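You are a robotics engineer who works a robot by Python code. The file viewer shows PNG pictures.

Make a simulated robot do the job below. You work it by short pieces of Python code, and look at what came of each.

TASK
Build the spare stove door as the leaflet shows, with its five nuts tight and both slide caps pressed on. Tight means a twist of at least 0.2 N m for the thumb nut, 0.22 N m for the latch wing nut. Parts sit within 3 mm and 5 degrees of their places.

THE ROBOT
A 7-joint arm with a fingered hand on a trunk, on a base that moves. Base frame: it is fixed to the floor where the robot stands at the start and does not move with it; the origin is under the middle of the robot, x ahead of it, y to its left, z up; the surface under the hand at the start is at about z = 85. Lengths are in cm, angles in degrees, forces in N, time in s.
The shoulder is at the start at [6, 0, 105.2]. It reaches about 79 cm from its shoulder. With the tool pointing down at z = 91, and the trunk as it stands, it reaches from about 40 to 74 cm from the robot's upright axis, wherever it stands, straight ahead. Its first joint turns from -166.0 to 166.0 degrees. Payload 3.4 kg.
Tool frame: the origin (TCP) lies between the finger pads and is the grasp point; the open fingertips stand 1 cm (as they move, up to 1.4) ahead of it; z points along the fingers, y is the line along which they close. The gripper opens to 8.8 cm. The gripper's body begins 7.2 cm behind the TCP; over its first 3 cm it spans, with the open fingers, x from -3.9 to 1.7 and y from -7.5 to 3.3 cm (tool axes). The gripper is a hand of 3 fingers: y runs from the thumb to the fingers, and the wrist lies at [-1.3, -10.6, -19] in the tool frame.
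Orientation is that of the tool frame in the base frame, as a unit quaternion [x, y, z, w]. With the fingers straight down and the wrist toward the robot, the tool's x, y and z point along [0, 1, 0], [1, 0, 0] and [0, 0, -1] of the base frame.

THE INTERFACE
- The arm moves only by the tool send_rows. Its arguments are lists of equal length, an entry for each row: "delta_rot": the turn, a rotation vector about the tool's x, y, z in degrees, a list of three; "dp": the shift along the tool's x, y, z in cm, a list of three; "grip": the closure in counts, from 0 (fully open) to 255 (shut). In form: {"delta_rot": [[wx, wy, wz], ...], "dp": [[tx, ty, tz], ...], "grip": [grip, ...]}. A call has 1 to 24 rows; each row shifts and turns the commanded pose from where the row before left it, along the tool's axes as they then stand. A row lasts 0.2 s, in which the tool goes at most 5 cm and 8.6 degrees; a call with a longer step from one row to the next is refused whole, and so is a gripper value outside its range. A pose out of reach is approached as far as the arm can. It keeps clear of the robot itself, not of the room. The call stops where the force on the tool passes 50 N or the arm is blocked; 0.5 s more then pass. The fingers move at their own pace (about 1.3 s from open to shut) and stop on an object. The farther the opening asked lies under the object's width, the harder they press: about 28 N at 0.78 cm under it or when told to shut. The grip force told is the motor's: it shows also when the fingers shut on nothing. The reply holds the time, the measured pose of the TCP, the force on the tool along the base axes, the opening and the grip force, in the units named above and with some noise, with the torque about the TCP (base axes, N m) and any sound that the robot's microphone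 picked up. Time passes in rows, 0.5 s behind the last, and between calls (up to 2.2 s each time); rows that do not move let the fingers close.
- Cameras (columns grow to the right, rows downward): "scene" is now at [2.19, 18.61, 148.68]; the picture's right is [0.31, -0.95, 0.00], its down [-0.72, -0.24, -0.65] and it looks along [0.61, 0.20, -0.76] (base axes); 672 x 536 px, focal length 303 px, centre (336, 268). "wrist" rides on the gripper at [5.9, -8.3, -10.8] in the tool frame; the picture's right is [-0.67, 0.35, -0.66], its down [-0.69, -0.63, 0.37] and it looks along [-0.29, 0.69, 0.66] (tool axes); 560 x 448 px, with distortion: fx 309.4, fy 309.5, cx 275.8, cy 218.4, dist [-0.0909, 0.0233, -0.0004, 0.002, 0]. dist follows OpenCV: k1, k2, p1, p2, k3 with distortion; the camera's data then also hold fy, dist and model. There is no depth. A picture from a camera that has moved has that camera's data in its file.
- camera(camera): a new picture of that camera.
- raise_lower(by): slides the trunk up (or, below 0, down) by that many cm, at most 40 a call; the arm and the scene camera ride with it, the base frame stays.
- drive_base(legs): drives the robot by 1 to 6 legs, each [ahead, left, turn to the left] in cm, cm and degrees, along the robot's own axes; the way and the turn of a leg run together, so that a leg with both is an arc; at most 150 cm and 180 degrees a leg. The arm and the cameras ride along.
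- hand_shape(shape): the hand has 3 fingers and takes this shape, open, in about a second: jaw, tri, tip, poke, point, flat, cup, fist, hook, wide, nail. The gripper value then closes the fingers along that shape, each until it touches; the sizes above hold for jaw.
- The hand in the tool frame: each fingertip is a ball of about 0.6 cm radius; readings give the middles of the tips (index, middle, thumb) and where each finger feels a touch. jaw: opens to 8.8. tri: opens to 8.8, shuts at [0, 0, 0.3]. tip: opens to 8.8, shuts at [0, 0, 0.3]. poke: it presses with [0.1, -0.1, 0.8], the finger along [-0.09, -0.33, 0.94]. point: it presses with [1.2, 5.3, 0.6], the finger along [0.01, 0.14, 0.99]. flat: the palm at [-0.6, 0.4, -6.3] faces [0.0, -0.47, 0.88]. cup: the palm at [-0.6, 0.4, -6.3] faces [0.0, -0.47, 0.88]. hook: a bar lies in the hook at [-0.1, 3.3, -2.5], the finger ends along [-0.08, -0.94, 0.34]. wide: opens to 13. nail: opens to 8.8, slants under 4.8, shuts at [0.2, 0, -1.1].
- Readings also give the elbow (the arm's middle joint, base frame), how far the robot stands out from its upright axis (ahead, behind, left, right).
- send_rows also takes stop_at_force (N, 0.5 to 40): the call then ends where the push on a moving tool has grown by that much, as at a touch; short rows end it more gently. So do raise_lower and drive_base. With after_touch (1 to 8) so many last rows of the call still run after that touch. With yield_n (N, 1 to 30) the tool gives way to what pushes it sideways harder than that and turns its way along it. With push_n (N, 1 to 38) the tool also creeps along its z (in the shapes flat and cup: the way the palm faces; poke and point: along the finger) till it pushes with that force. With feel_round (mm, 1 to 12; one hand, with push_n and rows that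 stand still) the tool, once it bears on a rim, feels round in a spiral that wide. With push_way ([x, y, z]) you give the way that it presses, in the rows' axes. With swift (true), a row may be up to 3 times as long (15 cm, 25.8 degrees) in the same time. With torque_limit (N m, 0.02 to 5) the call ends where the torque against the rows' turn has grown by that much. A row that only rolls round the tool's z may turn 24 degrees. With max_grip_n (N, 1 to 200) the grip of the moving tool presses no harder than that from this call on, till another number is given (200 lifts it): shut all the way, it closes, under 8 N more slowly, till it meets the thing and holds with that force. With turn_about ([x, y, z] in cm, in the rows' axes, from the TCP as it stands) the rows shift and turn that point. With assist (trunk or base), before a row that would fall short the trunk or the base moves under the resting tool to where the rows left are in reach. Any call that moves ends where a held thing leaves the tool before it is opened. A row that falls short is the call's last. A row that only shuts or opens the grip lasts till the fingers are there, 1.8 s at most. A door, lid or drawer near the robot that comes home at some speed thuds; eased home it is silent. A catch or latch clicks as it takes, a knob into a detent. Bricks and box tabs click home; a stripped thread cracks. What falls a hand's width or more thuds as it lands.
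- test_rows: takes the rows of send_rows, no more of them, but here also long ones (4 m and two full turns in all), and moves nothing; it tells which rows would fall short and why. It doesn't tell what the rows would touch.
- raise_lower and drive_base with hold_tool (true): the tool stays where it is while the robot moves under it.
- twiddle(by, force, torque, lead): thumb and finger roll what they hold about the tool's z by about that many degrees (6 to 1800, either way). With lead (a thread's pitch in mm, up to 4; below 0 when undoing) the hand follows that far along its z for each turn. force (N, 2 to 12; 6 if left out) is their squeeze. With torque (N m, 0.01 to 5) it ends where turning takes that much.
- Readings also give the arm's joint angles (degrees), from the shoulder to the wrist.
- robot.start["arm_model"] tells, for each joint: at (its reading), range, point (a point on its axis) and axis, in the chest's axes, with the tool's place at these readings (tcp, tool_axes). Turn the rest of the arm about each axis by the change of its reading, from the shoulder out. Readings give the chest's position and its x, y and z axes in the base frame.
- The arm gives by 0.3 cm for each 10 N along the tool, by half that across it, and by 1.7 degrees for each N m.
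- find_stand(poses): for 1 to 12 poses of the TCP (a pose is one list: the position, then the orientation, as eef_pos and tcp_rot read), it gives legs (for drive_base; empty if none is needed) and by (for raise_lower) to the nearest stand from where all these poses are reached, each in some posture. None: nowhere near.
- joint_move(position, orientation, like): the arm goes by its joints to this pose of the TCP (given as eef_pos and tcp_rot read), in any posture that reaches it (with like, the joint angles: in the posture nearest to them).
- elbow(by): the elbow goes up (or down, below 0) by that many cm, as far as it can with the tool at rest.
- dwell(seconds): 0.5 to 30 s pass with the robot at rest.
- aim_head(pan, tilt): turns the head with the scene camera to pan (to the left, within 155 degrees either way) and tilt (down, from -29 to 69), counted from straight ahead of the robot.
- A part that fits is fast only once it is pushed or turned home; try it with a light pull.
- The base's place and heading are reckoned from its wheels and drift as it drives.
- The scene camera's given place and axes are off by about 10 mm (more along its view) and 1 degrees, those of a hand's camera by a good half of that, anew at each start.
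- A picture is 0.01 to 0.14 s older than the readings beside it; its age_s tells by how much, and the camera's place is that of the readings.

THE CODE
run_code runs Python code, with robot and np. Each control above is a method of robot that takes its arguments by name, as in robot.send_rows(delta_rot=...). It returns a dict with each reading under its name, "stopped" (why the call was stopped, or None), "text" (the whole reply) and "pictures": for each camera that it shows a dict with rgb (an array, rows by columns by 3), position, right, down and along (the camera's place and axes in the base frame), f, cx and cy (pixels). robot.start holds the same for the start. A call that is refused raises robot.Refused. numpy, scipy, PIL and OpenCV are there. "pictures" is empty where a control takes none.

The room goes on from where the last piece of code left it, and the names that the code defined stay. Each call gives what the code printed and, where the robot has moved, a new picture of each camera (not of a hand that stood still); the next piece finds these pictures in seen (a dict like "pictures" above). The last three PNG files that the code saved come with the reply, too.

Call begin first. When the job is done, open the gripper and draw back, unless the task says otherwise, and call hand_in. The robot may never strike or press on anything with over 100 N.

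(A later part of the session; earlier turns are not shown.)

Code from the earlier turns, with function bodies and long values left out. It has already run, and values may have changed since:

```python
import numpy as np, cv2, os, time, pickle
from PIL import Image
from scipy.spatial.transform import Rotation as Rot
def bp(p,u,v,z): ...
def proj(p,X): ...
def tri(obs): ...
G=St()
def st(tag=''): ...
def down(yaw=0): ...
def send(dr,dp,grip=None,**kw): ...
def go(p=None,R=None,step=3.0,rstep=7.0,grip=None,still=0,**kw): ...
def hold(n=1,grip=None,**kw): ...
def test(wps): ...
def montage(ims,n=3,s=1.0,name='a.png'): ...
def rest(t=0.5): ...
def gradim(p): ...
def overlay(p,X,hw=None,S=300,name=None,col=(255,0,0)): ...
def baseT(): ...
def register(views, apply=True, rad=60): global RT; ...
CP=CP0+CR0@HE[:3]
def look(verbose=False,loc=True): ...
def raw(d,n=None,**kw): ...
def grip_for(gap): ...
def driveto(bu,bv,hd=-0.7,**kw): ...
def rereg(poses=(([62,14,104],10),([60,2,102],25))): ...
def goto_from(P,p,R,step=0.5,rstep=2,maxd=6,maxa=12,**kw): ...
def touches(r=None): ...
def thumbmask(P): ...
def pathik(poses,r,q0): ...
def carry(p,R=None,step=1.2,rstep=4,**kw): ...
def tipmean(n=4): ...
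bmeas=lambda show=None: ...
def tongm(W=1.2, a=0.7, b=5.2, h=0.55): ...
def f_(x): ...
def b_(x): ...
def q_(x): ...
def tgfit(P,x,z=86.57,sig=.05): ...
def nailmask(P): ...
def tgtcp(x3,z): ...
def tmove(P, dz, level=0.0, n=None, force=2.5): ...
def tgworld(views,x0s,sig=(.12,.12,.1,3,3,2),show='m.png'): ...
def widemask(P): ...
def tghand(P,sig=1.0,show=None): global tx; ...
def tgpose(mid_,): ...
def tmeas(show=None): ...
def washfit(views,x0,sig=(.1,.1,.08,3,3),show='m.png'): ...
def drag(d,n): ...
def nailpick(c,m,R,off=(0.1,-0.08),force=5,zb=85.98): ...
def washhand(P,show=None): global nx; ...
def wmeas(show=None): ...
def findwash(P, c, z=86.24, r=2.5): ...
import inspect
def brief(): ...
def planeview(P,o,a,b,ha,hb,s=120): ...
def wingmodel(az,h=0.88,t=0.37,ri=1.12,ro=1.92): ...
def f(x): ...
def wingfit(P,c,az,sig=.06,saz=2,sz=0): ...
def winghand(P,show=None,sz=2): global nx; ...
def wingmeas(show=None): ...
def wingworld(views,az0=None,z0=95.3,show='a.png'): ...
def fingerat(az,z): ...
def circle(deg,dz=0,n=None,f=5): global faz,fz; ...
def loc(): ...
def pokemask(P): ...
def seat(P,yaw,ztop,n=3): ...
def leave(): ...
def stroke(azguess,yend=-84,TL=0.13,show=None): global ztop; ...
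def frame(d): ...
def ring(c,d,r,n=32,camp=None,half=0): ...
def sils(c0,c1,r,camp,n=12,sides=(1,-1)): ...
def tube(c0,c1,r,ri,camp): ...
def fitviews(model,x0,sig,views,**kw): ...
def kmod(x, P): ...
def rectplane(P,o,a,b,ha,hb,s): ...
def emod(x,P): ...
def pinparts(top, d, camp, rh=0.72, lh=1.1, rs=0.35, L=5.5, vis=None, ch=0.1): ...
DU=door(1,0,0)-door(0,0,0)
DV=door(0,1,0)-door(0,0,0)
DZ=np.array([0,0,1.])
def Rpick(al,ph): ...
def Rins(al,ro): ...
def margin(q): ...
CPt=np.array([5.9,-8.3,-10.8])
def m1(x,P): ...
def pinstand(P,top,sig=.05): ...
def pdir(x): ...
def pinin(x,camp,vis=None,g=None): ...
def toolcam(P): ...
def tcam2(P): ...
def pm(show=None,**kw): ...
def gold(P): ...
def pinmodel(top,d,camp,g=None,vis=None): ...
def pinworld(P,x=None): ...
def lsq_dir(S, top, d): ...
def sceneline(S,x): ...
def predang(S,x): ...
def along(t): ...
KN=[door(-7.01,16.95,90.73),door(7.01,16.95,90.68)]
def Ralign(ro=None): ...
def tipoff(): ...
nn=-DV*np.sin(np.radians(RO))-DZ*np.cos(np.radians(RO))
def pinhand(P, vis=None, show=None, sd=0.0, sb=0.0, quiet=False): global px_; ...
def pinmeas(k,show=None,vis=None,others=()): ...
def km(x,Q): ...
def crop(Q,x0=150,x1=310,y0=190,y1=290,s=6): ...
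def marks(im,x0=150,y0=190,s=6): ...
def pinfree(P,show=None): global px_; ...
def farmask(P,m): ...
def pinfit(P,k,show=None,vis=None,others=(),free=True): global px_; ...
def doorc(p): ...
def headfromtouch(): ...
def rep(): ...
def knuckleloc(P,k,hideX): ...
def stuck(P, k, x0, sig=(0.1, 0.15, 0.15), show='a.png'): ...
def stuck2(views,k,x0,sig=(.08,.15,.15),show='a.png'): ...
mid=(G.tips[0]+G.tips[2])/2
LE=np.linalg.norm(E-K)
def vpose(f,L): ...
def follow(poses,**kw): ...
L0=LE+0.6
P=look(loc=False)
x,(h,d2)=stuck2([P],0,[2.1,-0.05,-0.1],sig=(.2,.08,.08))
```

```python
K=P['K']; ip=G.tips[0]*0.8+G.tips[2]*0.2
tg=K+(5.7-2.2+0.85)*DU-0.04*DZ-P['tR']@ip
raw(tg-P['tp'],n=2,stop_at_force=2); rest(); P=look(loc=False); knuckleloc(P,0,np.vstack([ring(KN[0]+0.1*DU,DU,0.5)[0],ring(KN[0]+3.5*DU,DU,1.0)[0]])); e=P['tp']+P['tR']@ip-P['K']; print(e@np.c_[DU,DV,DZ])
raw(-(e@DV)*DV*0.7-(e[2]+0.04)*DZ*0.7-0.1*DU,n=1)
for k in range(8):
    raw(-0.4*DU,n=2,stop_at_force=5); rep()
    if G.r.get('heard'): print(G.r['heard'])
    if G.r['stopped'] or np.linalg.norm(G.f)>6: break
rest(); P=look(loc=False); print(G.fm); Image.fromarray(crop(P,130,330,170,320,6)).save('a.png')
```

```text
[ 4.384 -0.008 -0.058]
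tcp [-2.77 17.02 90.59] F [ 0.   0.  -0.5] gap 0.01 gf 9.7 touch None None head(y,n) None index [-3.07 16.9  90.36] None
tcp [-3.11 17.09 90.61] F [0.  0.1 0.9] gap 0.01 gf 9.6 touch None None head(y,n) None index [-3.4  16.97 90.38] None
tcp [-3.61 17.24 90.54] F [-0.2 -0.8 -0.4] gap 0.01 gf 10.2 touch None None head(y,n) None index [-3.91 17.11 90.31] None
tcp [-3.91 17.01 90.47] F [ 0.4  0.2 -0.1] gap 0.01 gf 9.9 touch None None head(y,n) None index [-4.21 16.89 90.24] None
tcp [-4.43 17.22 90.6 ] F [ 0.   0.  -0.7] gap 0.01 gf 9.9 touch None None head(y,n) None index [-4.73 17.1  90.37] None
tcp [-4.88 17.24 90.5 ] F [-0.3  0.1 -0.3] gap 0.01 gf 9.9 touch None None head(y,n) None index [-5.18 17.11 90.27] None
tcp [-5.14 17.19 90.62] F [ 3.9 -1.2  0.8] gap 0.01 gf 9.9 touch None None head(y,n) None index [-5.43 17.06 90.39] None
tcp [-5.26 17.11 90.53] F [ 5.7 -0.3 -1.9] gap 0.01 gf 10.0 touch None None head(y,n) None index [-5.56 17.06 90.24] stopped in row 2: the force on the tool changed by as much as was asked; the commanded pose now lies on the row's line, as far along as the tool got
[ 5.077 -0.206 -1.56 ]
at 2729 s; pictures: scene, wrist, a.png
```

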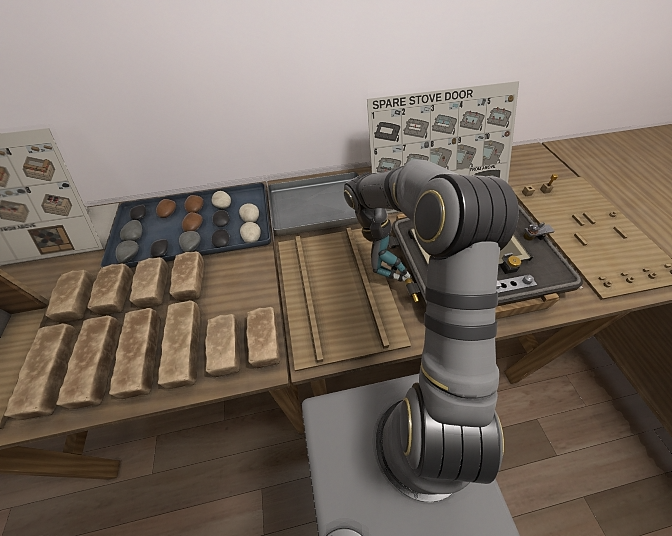

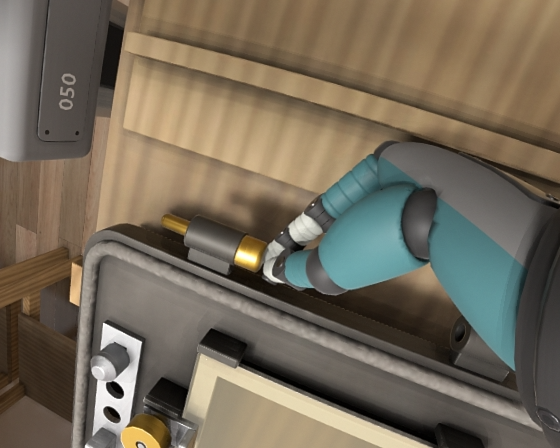

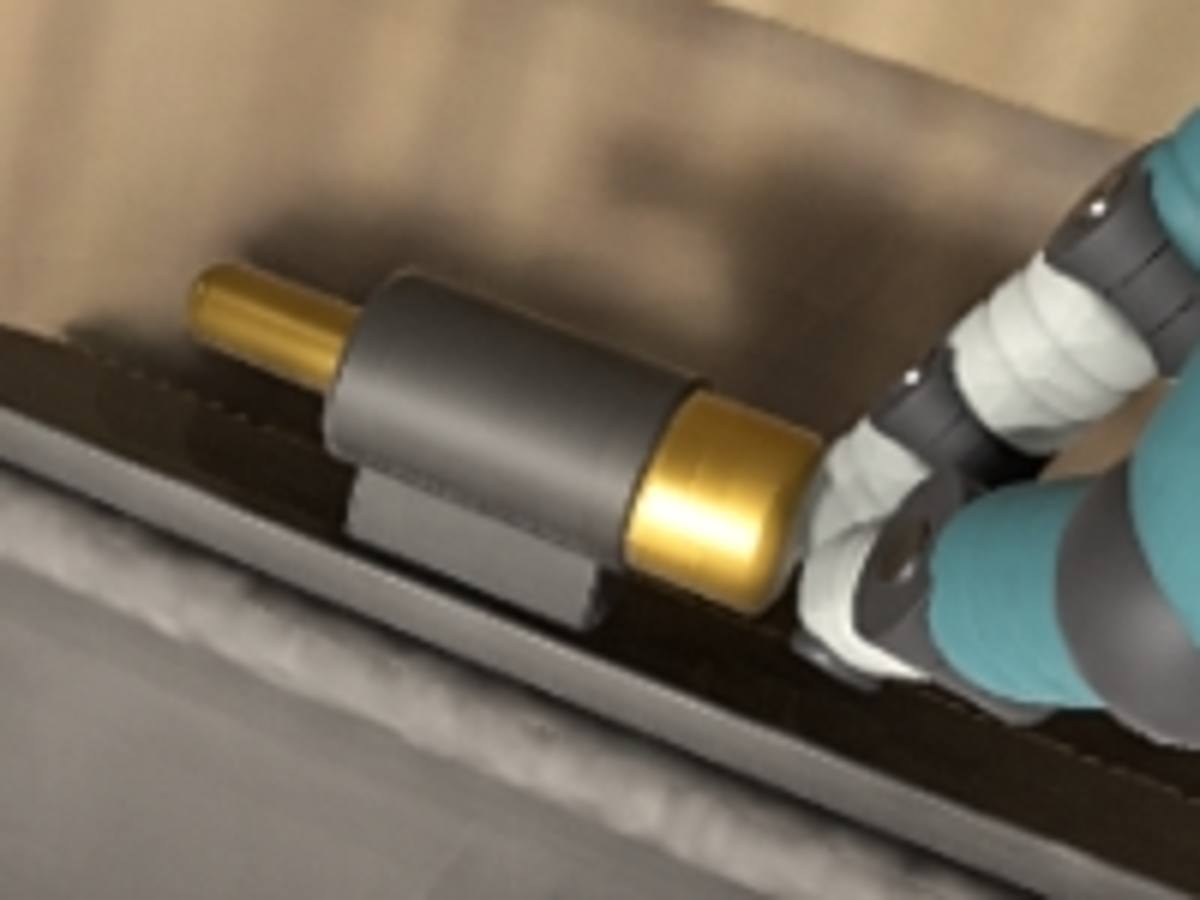

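```python
for k in range(5):
    raw(-0.1*DU,n=1); hold(2); print(G.fm.round(1),doorc(G.p).round(2),G.r.get('heard'),G.r.get('sound'))
    if G.fm@DU>10: break
raw(1.0*DU,n=3); rep(); rest(); P=look(loc=False)
def seated(P,k,show='a.png'):
    K=knuckleloc(P,k,np.vstack([ring(KN[k]+0.15*DU,DU,0.9)[0],ring(KN[k]+1.4*DU,DU,0.9)[0]]))
    def md(x,Q):
        top=K+x[0]*DU; X,T=pinmodel(top,-DU,Q['position']); s=(X-K)@DU; Xn,_=pinmodel(K+1.19*DU,-DU,Q['position']); s=(Xn-K)@DU; o=(s>-0.02)|(s<-3.3); return X[o],T[o]
    Q=gold(P); gradim(Q); Q['mask']=thumbmask(P); x,s=fitviews(md,[1.19],[.1],[Q],it=8,n=30); print('gap under the head %.2f'%(x[0]-1.19),'%.1f'%s,'door shift',P['dx'].round(2))
    if show: overlay(P,md(x,P)[0],S=900,hw=85,name=show)
seated(P,0)
```

```text
[ 5.6 -0.3 -2. ] [-5.26 17.11 90.53] None None
[ 7.4 -1.  -2. ] [-5.28 17.13 90.54] None None
[ 9.6 -1.5 -0.9] [-5.21 17.17 90.48] None None
[10.2 -0.4 -1.5] [-5.21 17.16 90.49] None None
tcp [-4.63 17.18 90.38] F [ 0.4 -0.4  0. ] gap 0.01 gf 10.2 touch None None head(y,n) None index [-4.98 17.19 90.2 ] None
gap under the head -0.13 7.3 door shift [ 0.    0.05  0.12 -0.1   0.07 -0.02]
at 2734 s; pictures: scene, wrist, a.png
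```

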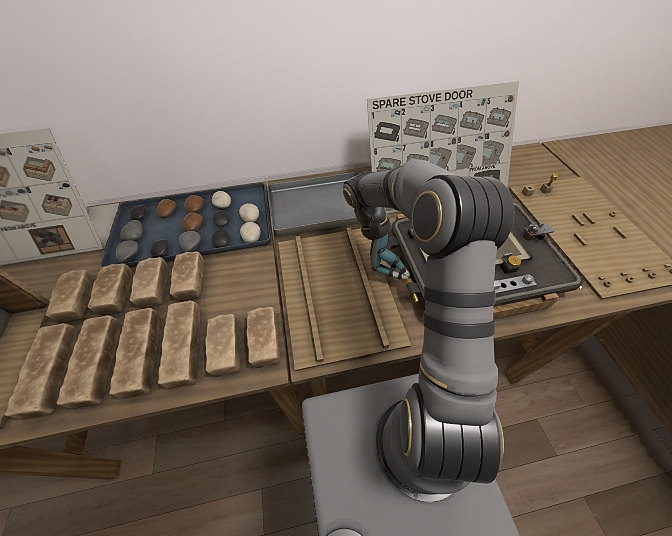

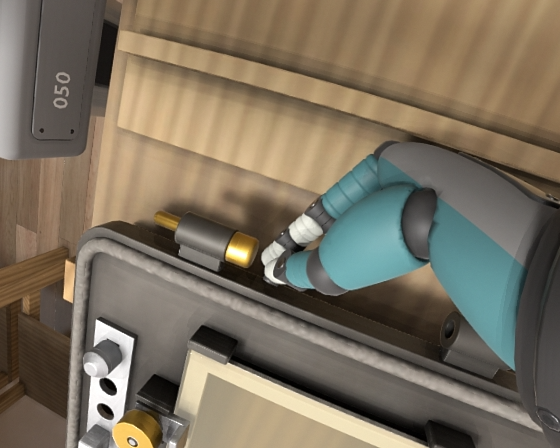

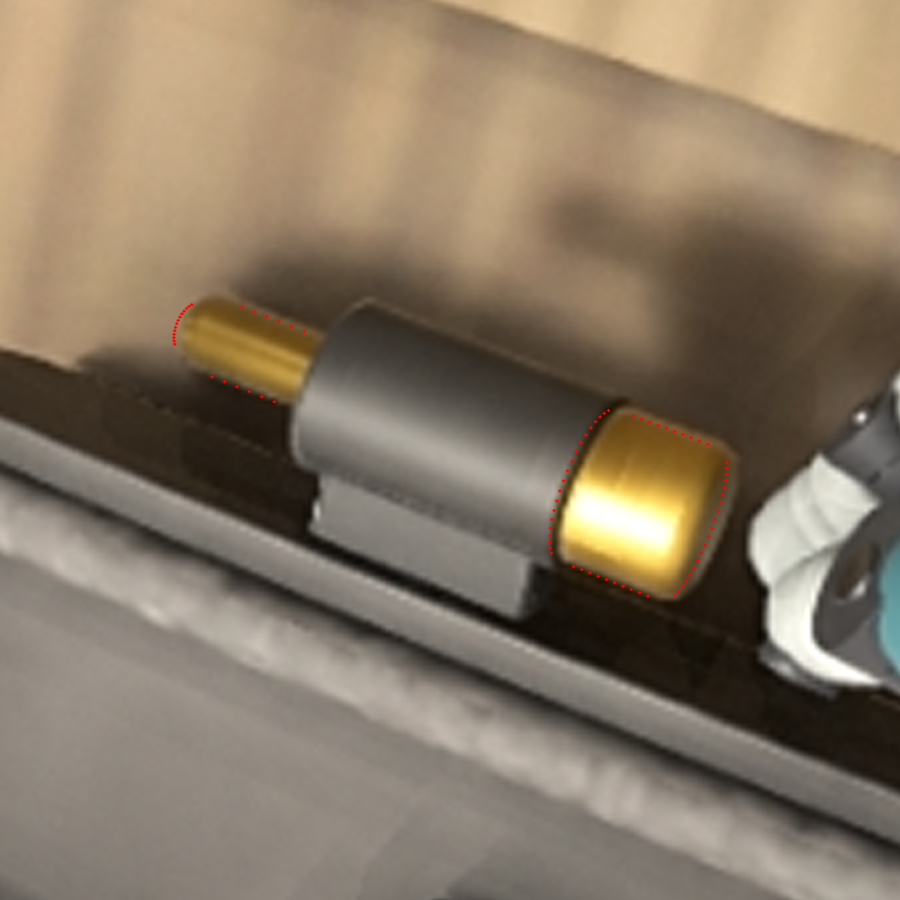

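```python
raw(0.8*DU-2*nn+[0,0,1],n=3,stop_at_force=4); hold(2,grip=grip_for(2.7))
go([58,48,101],Rins(85,25),step=2,rstep=6); go([60,44,104],down(40),step=2,rstep=6); print(G.q,G.tips)
driveto(16.5,14,stop_at_force=10); rereg(); print(G.q)
PH=-55; AL=72; fw=np.array([np.cos(np.radians(PH)),np.sin(np.radians(PH)),0]); p2=np.array([78.51,-9.45,91.08])
path=[([73,-9,98],down(20)),([73,-8,96],Rpick(30,PH)),(p2-4.5*fw+[0,0,4],Rpick(50,PH)),(p2-3*fw+[0,0,2.5],Rpick(AL,PH))]
print(test(path+[(p2,Rpick(AL,PH)),(p2+[0,0,3],Rpick(AL,PH)),([73,-4,100.5],Rpick(AL,PH)),([73,4,100.5],Rpick(AL,PH))]))
Pv=[]
for p,R in path:
    go(p,R,step=1.5,rstep=5,stop_at_force=5); assert not G.r['stopped']; rest(); P=look(); P['mask']=thumbmask(P); Pv.append(P); print(P['dx'].round(2),G.q.round(0))
def m2(x,P): return pinmodel(x[:3],[x[3],x[4],-1],P['position'],vis=3.4)
x2,s=fitviews(m2,[78.51,-9.45,91.68,0,0],[.06,.06,.06,.02,.02],Pv,it=18,n=60); print(x2,s)
montage([overlay(P,m2(x2,P)[0],S=450,hw=60) for P in Pv],4,1,'a.png')
```

```text
[ 52.4   2.5  22.9 108.2  38.8  61.6 -86.8] [[ 0.01  1.9   0.28]
 [-0.69 -0.3  -4.01]
 [-0.03 -2.01  0.29]]
base [16.69  14.319 -0.076] None 
register [ 0.428 -0.269 -0.114 -0.019] n [277, 242] median px 0.31
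[ 50.4   1.1  18.1 113.6  40.3  50.9 -79.4]
every row is in reach
fingertips at the last pose, as now bent (base frame): [[67.0, 32.7, 100.3], [62.6, 32.9, 102.4], [64.9, 29.4, 100.4]]
[-0.02 -0.01  0.04  0.01 -0.02 -0.01] [ 44.  39.  16.  69.  25.  53. -66.]
[ 0.02 -0.04  0.01  0.04 -0.02 -0.03] [  54.   28.   30.   97.   29.   20. -101.]
[ 0.03 -0.13 -0.07 -0.04  0.03 -0.09] [  62.   34.   48.  108.   25.  -12. -113.]
[ 0.01 -0.1  -0.04  0.   -0.   -0.07] [  63.   48.   50.  112.    3.  -42. -116.]
[78.429 -9.457 91.7   -0.015  0.003] 5.85861190432428
at 2769 s; pictures: scene, wrist, a.png
```

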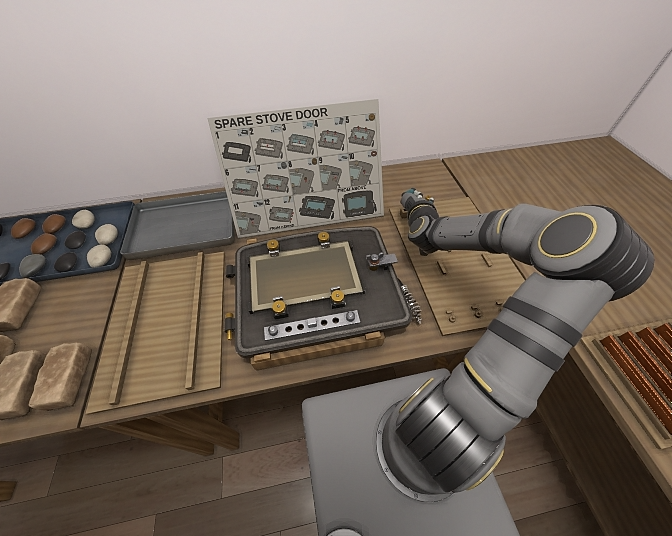

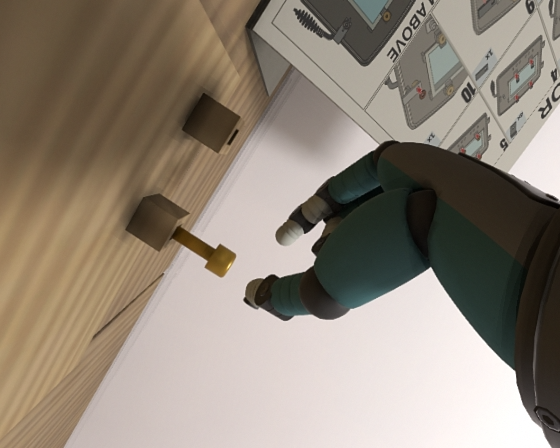

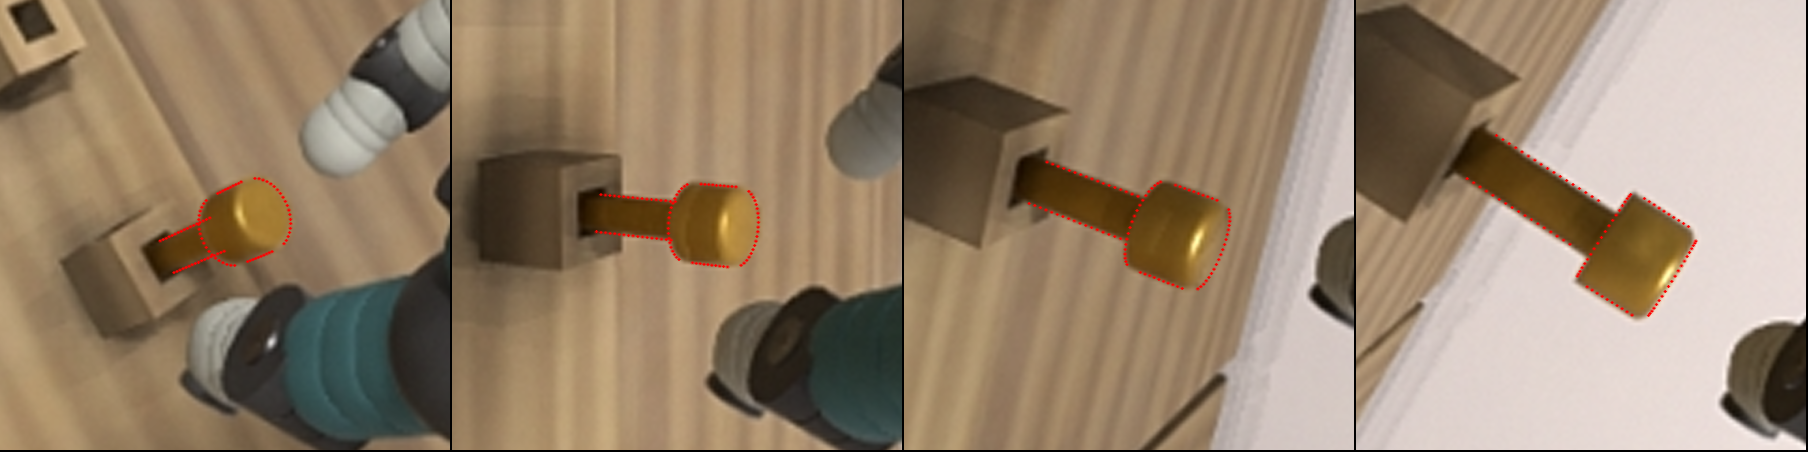

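```python
ptop=x2[:3].copy(); R=Rpick(AL,PH); PC=np.array([0,-0.02,0.29])
tg=ptop-[0,0,0.6]-R@PC
goto_from(P,tg-1.3*R[:,2]+[0,0,0.3],R,step=0.5,stop_at_force=3); st(); assert not G.r['stopped']
rest(); P=look(); t,s=pinstand(P,ptop); print(t,s,P['dx'].round(2))
goto_from(P,t-[0,0,0.6]-R@PC,R,step=0.4,stop_at_force=2.5); st(); assert not G.r['stopped']
for k in range(5):
    rest(); P=look(); t,s=pinstand(P,ptop); e=t-[0,0,0.6]-P['tR']@PC-P['tp']; print('err tool',(R.T@e).round(2),t.round(2),round(s,1),P['dx'].round(2),touches()); assert np.abs(e).max()<0.5
    if np.abs(R.T@e).max()<0.06: break
    raw(e*0.7,n=1)
assert np.abs(R.T@e).max()<0.12
px_=np.r_[P['tR'].T@(t-[0,0,0.6]-P['tp']),0,0]; d=P['tR'].T@[0,0,-1]; px_[3:]=np.degrees([np.arctan2(d[0],d[2]),np.arcsin(d[1])]); print(px_)
hold(1,grip=grip_for(1.55+0.35),max_grip_n=6); hold(2,grip=255,max_grip_n=6); st(); print(G.tips)
raw([0,0,1.0],n=5); brief(); raw([0,0,1.8],n=6); rest(); P=look(loc=False); pinfree(P,show='a.png')
```

```text
p [77.57 -8.31 92.06] yaw 34.9 tilt 72.4 F [0.5 0.1 0.8] T [-0.02  0.04  0.  ] gap 2.68 gf 0.1 stop: None 
[78.443 -9.454 91.727] 8.311099334082371 [-0.01 -0.01 -0.1  -0.03  0.04  0.  ]
 p [78.38 -9.15 91.16] yaw 34.9 tilt 72.0 F [-0.1 -0.2  0.7] T [-0.01 -0.02  0.01] gap 2.68 gf 0.1 stop: None 
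err tool [-0.03 -0.12 -0.04] [78.41 -9.44 91.7 ] 8.2 [ 0.03 -0.04 -0.03 -0.    0.02 -0.04] [None, None, None]
err tool [ 0.06 -0.04 -0.06] [78.43 -9.45 91.7 ] 8.6 [ 0.02 -0.   -0.06 -0.02  0.05 -0.01] [None, None, None]
err tool [-0.02  0.03  0.  ] [78.44 -9.45 91.7 ] 8.0 [ 0.02 -0.02 -0.05 -0.02  0.03 -0.02] [None, None, None]
[-0.025  0.009  0.293 72.059  0.156]
 p [78.3  -9.27 91.16] yaw 34.9 tilt 72.0 F [-0.1 -0.3  0.6] T [0.02 0.03 0.  ] gap 0.92 gf 5.7 stop: None mean force: [0.12, 0.0, 0.01] | touch: [[0.02, 0.71, 0.38], -, [0.07, -0.89, 0.28]]
[[-0.02  1.    0.36]
 [-0.71 -0.33 -4.44]
 [-0.06 -1.32  0.26]]
2778.9 gap 0.78 [0.12 0.69 0.47] [-0.04 -0.88  0.27] [-0.02  1.    0.36] [ 0.06 -1.27  0.38]
free fit [ 0.03 -0.08  0.38 73.3   0.13] 9.3 [0.08 0.73 0.37] [-0.01 -0.9   0.3 ] [-0.02  1.    0.36] [ 0.06 -1.27  0.38]
at 2781 s; pictures: scene, wrist, a.png
```

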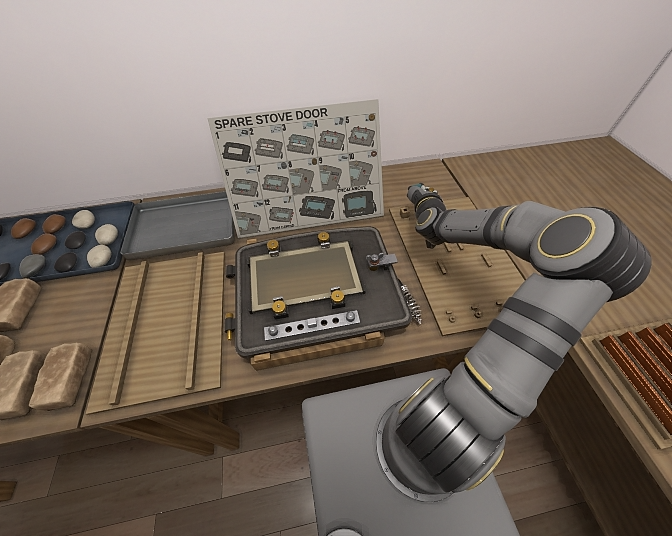

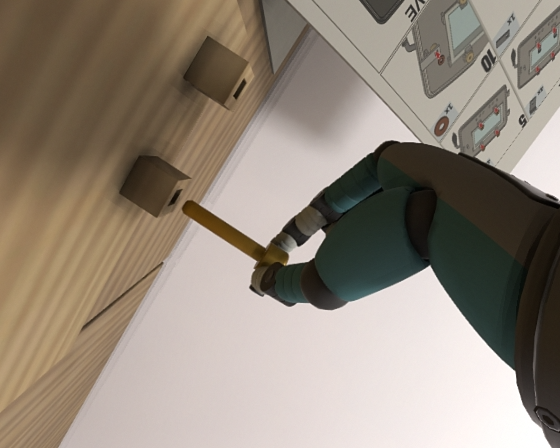

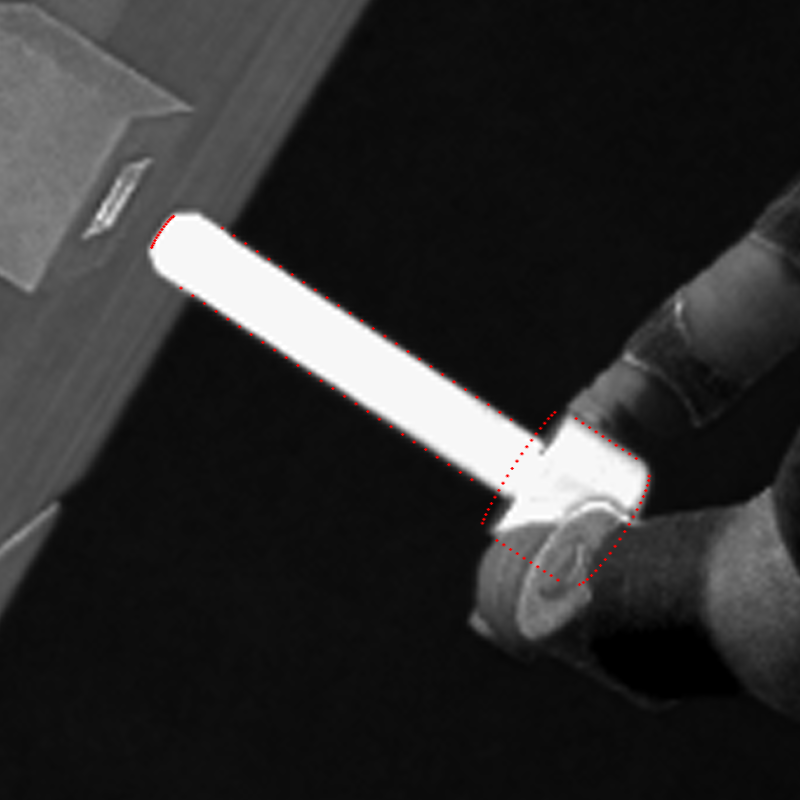

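```python
px_[:3]=[0.0,-0.09,0.35]
Rtr=Rpick(66,PH)
carry([74,-7,94.4],Rpick(AL,PH),step=0.8); brief()
carry([73,0,101],Rtr,step=0.8,rstep=2); brief(); print((G.p+G.R@CPt).round(1))
carry([73,7,101],Rtr,step=0.8); brief(); rest(); P=look(loc=False); pinfree(P)
assert np.linalg.norm(touches()[0]-touches()[2])>1.42
driveto(17.0,54.5,stop_at_force=8); st(); rest(); P0=look(loc=False); pinfree(P0,show='a.png')
```

```text
2782.6 gap 0.85 [0.12 0.66 0.44] [ 0.03 -0.91  0.31] [-0.02  1.    0.36] [-0.09 -1.41  0.19]
2785.7 gap 0.85 [0.02 0.7  0.39] [ 0.   -0.85  0.31] [-0.02  1.    0.36] [-0.09 -1.41  0.19]
[ 59.2   5.2 100. ]
2788.0 gap 0.85 [-0.06  0.68  0.44] [-0.01 -0.9   0.27] [-0.02  1.    0.36] [-0.09 -1.41  0.19]
free fit [ 0.01 -0.08  0.34 71.53 -1.27] 9.3 [-0.01  0.72  0.41] [-0.03 -0.88  0.35] [-0.02  1.    0.36] [-0.09 -1.41  0.19]
base [17.115 55.273 -0.79 ] None touch: [[0.06, 0.66, 0.37], -, [0.05, -0.89, 0.37]]
 p [ 73.06  47.62 101.05] yaw 34.8 tilt 65.8 F [-0.6 -1.3 -0.8] T [-0.01  0.02  0.03] gap 0.65 gf 6.8 stop: None touch: [[0.06, 0.66, 0.37], -, [0.05, -0.89, 0.37]]
free fit [ 0.02 -0.11  0.37 71.88  0.34] 9.0 [0.08 0.69 0.43] [ 0.   -0.86  0.33] [-0.02  1.    0.36] [-0.03 -1.32  0.34]
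at 2798 s; pictures: scene, wrist, a.png
```

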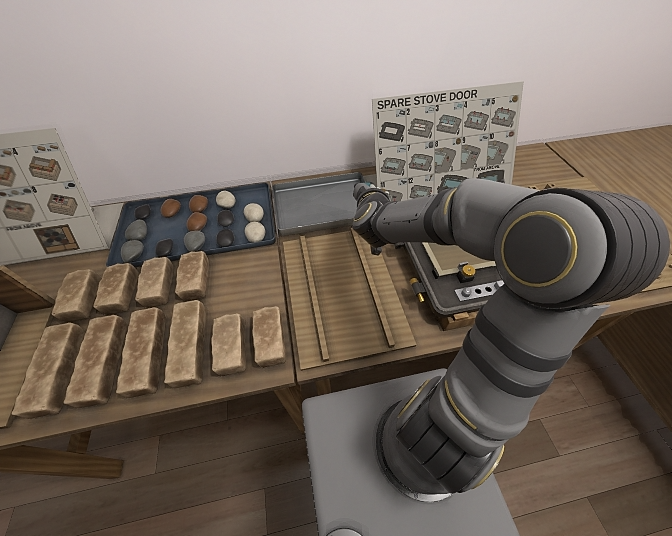

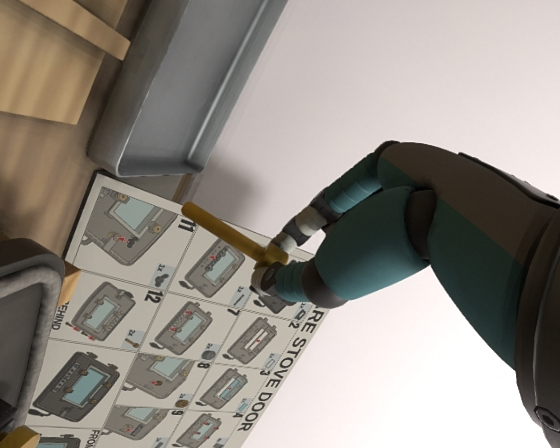

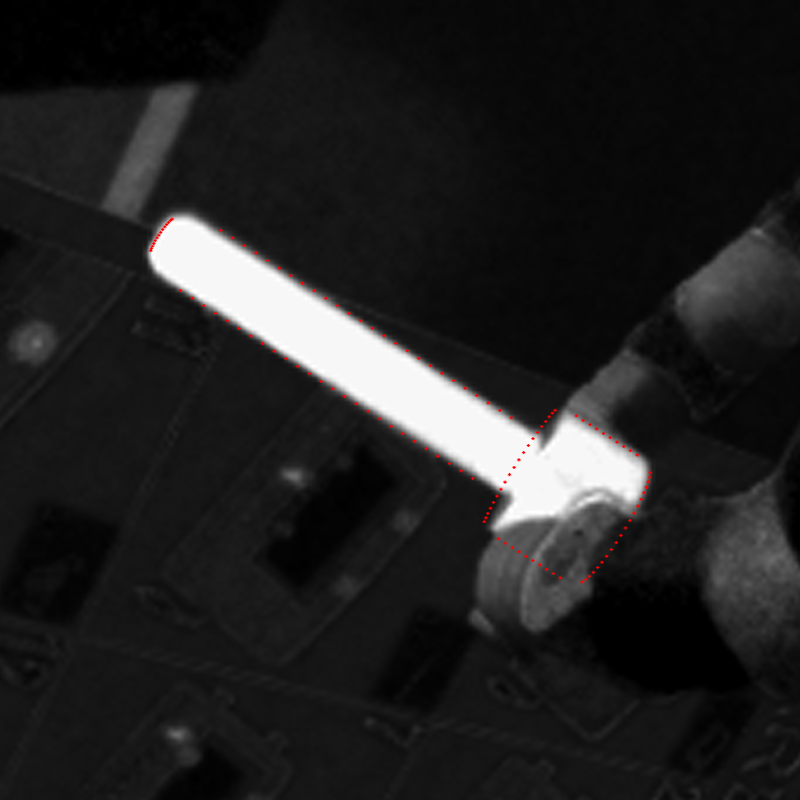

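```python
from scipy.spatial.transform import Slerp
R1=Rins(72,62); sl=Slerp([0,1],Rot.from_matrix([G.R,R1])); Rm=sl(0.5).as_matrix()
print('gravity in tool',[(sl(f).as_matrix().T@[0,0,-1]).round(2) for f in (0.25,0.5,0.75,1)])
print(test([([70,51,96],Rm),([68,52,93],R1)]))
for o in pathik([(G.p+(np.array([68,52,93])-G.p)*f,sl(f).as_matrix()) for f in np.linspace(0.1,1,7)],G.r,G.q): print(o)
carry([70,51,96],Rm,step=1,rstep=3); brief(); rest(); P1=look(loc=False)
carry([68,52,93],R1,step=1,rstep=3); brief(); rest(); P2=look(loc=False); pinfree(P2,show='a.png'); print(G.q)
register([P0,P1,P2]); print(baseT())
```

```text
gravity in tool [array([0.77, 0.33, 0.54]), array([0.53, 0.61, 0.6 ]), array([0.2 , 0.8 , 0.56]), array([-0.15,  0.88,  0.45])]
every row is in reach
fingertips at the last pose, as now bent (base frame): [[42.4, 73.7, 91.9], [43.1, 78.0, 95.2], [42.8, 72.8, 93.9]]
(array([  53.,   16.,   59.,  124.,   57.,  -31., -134.]), np.float64(0.01))
(array([  47.,   18.,   56.,  117.,   90.,  -31., -169.]), np.float64(0.01))
(array([  57.,   44.,   80.,  108.,   91.,  -60., -172.]), np.float64(6.03))
(array([  49.,   59.,   85.,   98.,   90.,  -80., -172.]), np.float64(9.91))
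(array([  41.,   68.,   87.,   86.,   90.,  -95., -172.]), np.float64(12.84))
(array([  32.,   75.,   86.,   72.,   90., -106., -172.]), np.float64(15.57))
(array([  22.,   80.,   84.,   56.,   90., -115., -172.]), np.float64(18.69))
2803.3 gap 0.76 [0.01 0.66 0.36] [ 0.04 -0.9   0.27] [-0.02  1.    0.36] [-0.03 -1.32  0.34]
2807.3 gap 0.69 [0.17 0.77 0.31] [-0.05 -0.81  0.32] [-0.02  1.    0.36] [ 0.06 -1.32  0.3 ]
free fit [ 0.07 -0.09  0.37 70.5   1.03] 8.3 [0.15 0.7  0.38] [-0.02 -0.79  0.3 ] [-0.02  1.    0.36] [ 0.06 -1.32  0.3 ]
[-34.2  62.9 -53.7  59.1  22.   88.7 -83.6]
register [-0.04   0.11  -0.34  -0.017] n [195, 132, 11] median px 0.49
[17.242 55.624 -1.13 ]
at 2808 s; pictures: scene, wrist, a.png
```

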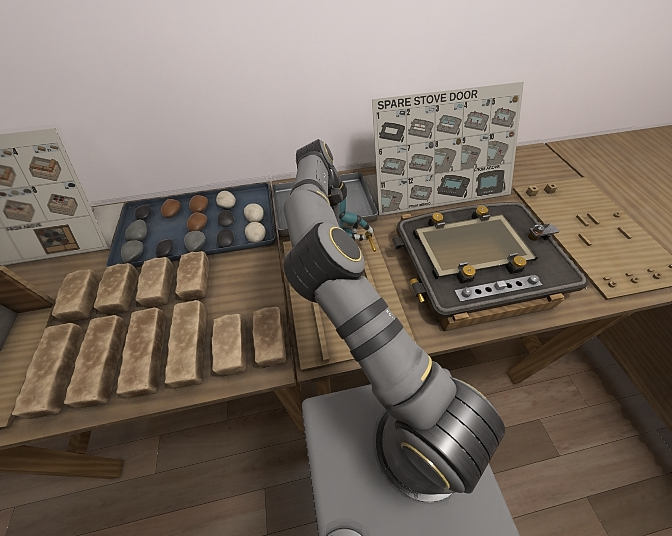

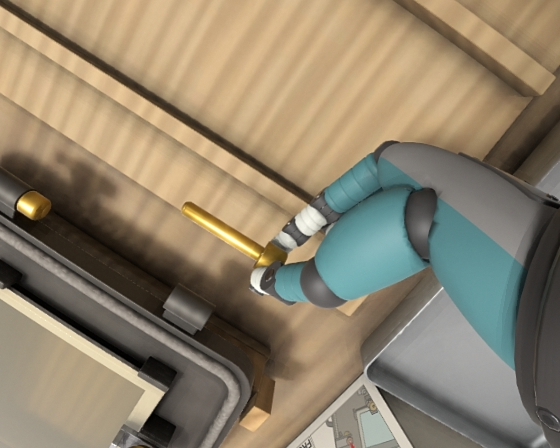

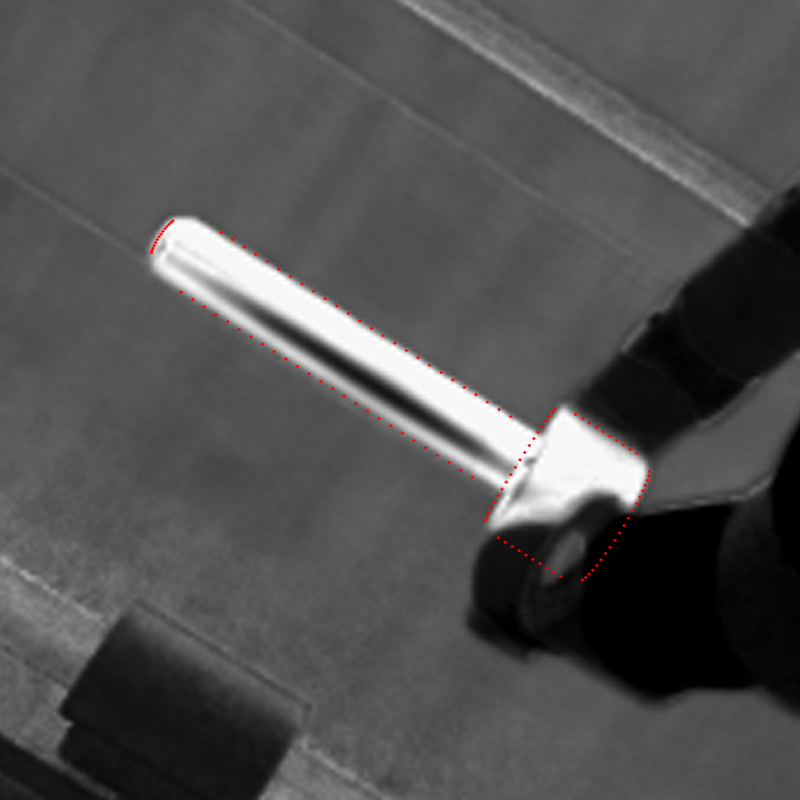

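```python
def Rtilted(t):
    R=Ralign(); return Rot.from_rotvec(np.radians(t)*R[:,1]).as_matrix()@R
for t in (0,-3,-5,3):
    R=Rtilted(t); pre=KN[1]+0.6*DU-R@tipoff(); 
    print(t,(R[:,2]).round(2),pathik([(pre-2*nn,R),(pre,R)],G.r,G.q),test([(pre-2*nn,R),(pre,R)]).split('\n')[0])
R=Ralign(); pre=KN[1]+0.6*DU-R@tipoff()
for q in ([0,3.9,-4.5],[-2.4,3.5,-7],[-3.9,3.3,-7.2],[-3.9,3.3,-10.2],[1.7,3.3,-10.2],[5.9,-8.3,-10.8],[-1.3,-10.6,-19]): print(q,(pre+R@q).round(1))
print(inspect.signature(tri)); 
for px in ((364,372),(385,330),(440,290)): print([bp(P2,*px,z).round(1) for z in (87,88,89)])
```

```text
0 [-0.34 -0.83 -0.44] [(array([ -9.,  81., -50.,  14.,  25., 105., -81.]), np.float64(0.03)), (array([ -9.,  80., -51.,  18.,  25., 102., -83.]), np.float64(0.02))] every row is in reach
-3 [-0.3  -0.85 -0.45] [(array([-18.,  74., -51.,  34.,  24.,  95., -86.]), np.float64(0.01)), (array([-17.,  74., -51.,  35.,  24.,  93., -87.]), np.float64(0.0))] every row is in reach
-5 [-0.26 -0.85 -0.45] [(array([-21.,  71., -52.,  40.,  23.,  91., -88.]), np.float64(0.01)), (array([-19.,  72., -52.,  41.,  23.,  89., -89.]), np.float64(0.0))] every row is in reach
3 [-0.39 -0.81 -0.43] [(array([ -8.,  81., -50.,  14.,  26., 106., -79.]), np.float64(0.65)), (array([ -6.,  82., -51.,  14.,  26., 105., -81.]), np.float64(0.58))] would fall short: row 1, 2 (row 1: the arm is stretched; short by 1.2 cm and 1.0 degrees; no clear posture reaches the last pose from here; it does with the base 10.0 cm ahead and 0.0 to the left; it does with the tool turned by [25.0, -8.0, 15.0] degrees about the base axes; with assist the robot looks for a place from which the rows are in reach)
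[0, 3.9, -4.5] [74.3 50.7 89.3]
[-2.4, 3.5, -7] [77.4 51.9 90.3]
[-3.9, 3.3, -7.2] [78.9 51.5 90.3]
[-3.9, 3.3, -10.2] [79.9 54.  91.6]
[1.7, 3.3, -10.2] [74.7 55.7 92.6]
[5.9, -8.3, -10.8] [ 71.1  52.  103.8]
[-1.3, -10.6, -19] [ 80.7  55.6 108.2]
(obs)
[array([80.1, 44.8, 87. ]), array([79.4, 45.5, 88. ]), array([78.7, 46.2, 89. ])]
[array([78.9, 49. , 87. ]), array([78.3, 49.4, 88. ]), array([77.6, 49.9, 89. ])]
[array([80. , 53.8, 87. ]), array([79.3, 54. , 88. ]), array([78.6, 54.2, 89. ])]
at 2808 s; pictures: scene, wrist
```

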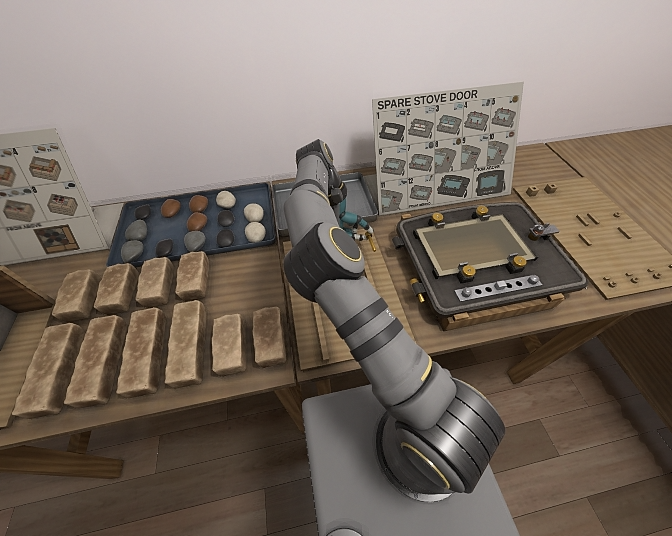

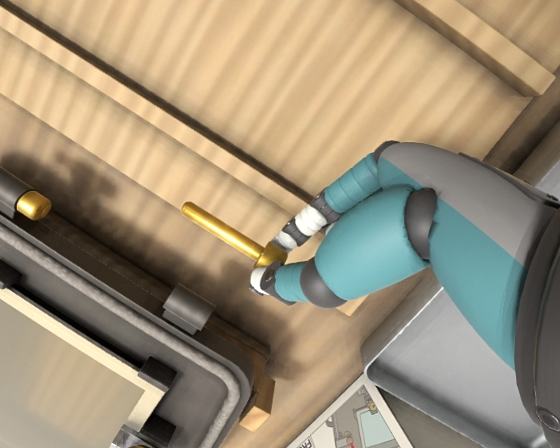

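```python
R=Rtilted(-3.5); pre=KN[1]+0.55*DU-R@tipoff()
carry(pre-2.5*nn+[-1,3.5,0.3],R,step=0.8,rstep=2,stop_at_force=4); rest(); P=look(loc=False); pinfree(P); Pw=P
R=Rtilted(-3.5); pre=KN[1]+0.55*DU-R@tipoff()
carry(pre-1.2*nn,R,step=0.7,rstep=2,stop_at_force=3); P=pinmeas(1)
raw(P['K']+0.5*DU-P['tip'],n=3,stop_at_force=3); P=pinmeas(1,'a.png'); print(G.q,touches())
```

```text
free fit [ 0.04 -0.08  0.35 69.86 -0.19] 8.1 [0.12 0.76 0.45] [-0.06 -0.81  0.28] [-0.02  1.    0.36] [-0.02 -1.35  0.26]
pin [ 0.04 -0.08  0.35 69.71 -0.39] free sight [ 2.  -1.4] | tip gap 0.53 across -0.72 sight -1.16 | dir 2.1 3.0 | kn [ 0.04  0.   -0.04] 4.4 F [ 0.2 -0.   0. ] loc [-0.03 -0.01  0.08]
pin [ 0.04 -0.08  0.35 70.37  0.49] free sight [ 2.5 -1.2] | tip gap 0.44 across -0.07 sight 0.01 | dir 1.1 2.9 | kn [ 0.04  0.02 -0.09] 4.4 F [-0.2  0.1 -0.1] loc [-0.05 -0.03  0.02]
[-16.9  72.8 -50.1  37.   22.3  91.4 -86.3] [array([0.1 , 0.75, 0.35]), None, array([ 0.03, -0.82,  0.28])]
at 2815 s; pictures: scene, wrist, a.png
```

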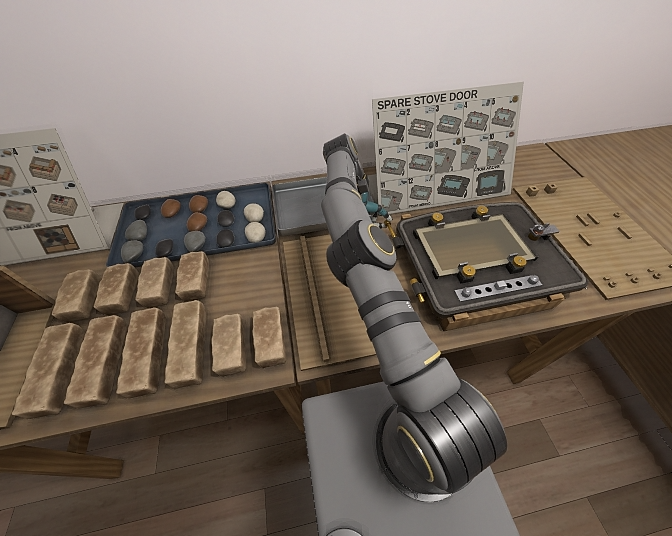

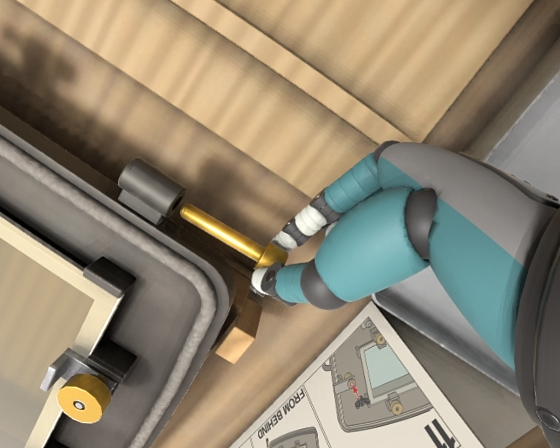

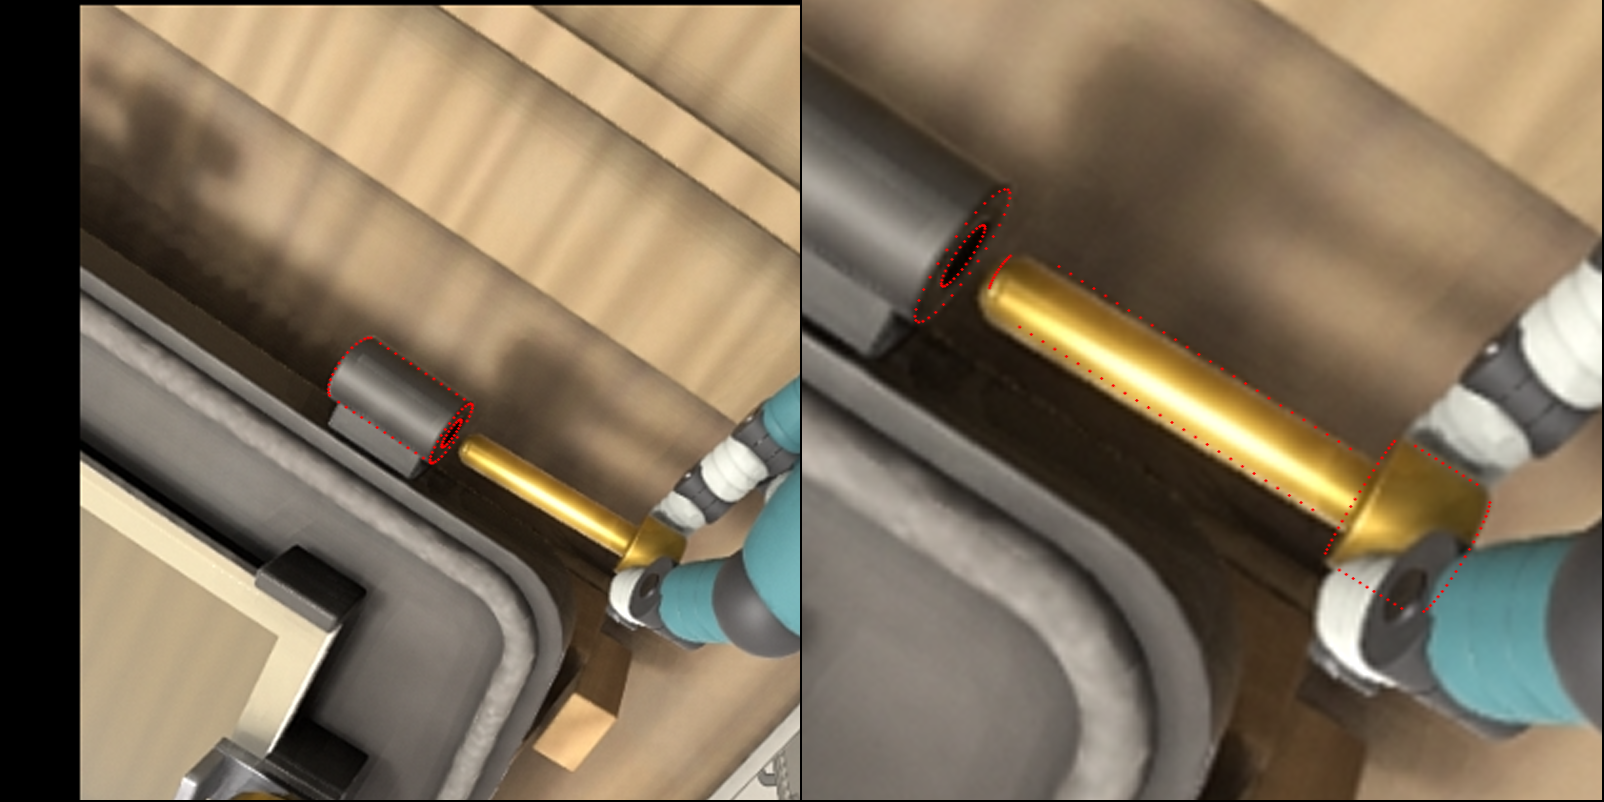

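```python
px_=np.array([0.04,-0.08,0.35,69.86,-0.19]); pxw=px_.copy()
def marks2(Q,x,x0=165,x1=305,y0=190,y1=290,s=7):
    im=crop(Q,x0,x1,y0,y1,s); X=np.array(proj(toolcam(Q),pinin(x,CP)[0]))
    for p in X: cv2.circle(im,(int((p[0]-x0+0.5)*s),int((p[1]-y0+0.5)*s)),1,(255,0,0),-1)
    return im
pinhand(gold(P)); xg=px_.copy()
Image.fromarray(np.vstack([np.hstack([marks2(Pw,pxw),marks2(P,pxw)]),np.hstack([marks2(gold(P),xg),marks2(P,xg)])])).save('a.png')
```

```text
pin in hand [ 0.06 -0.06  0.34 70.46 -0.19] 6.5 gap 0.76 [0.1  0.75 0.35] [ 0.03 -0.82  0.28]
at 2815 s; pictures: a.png
```

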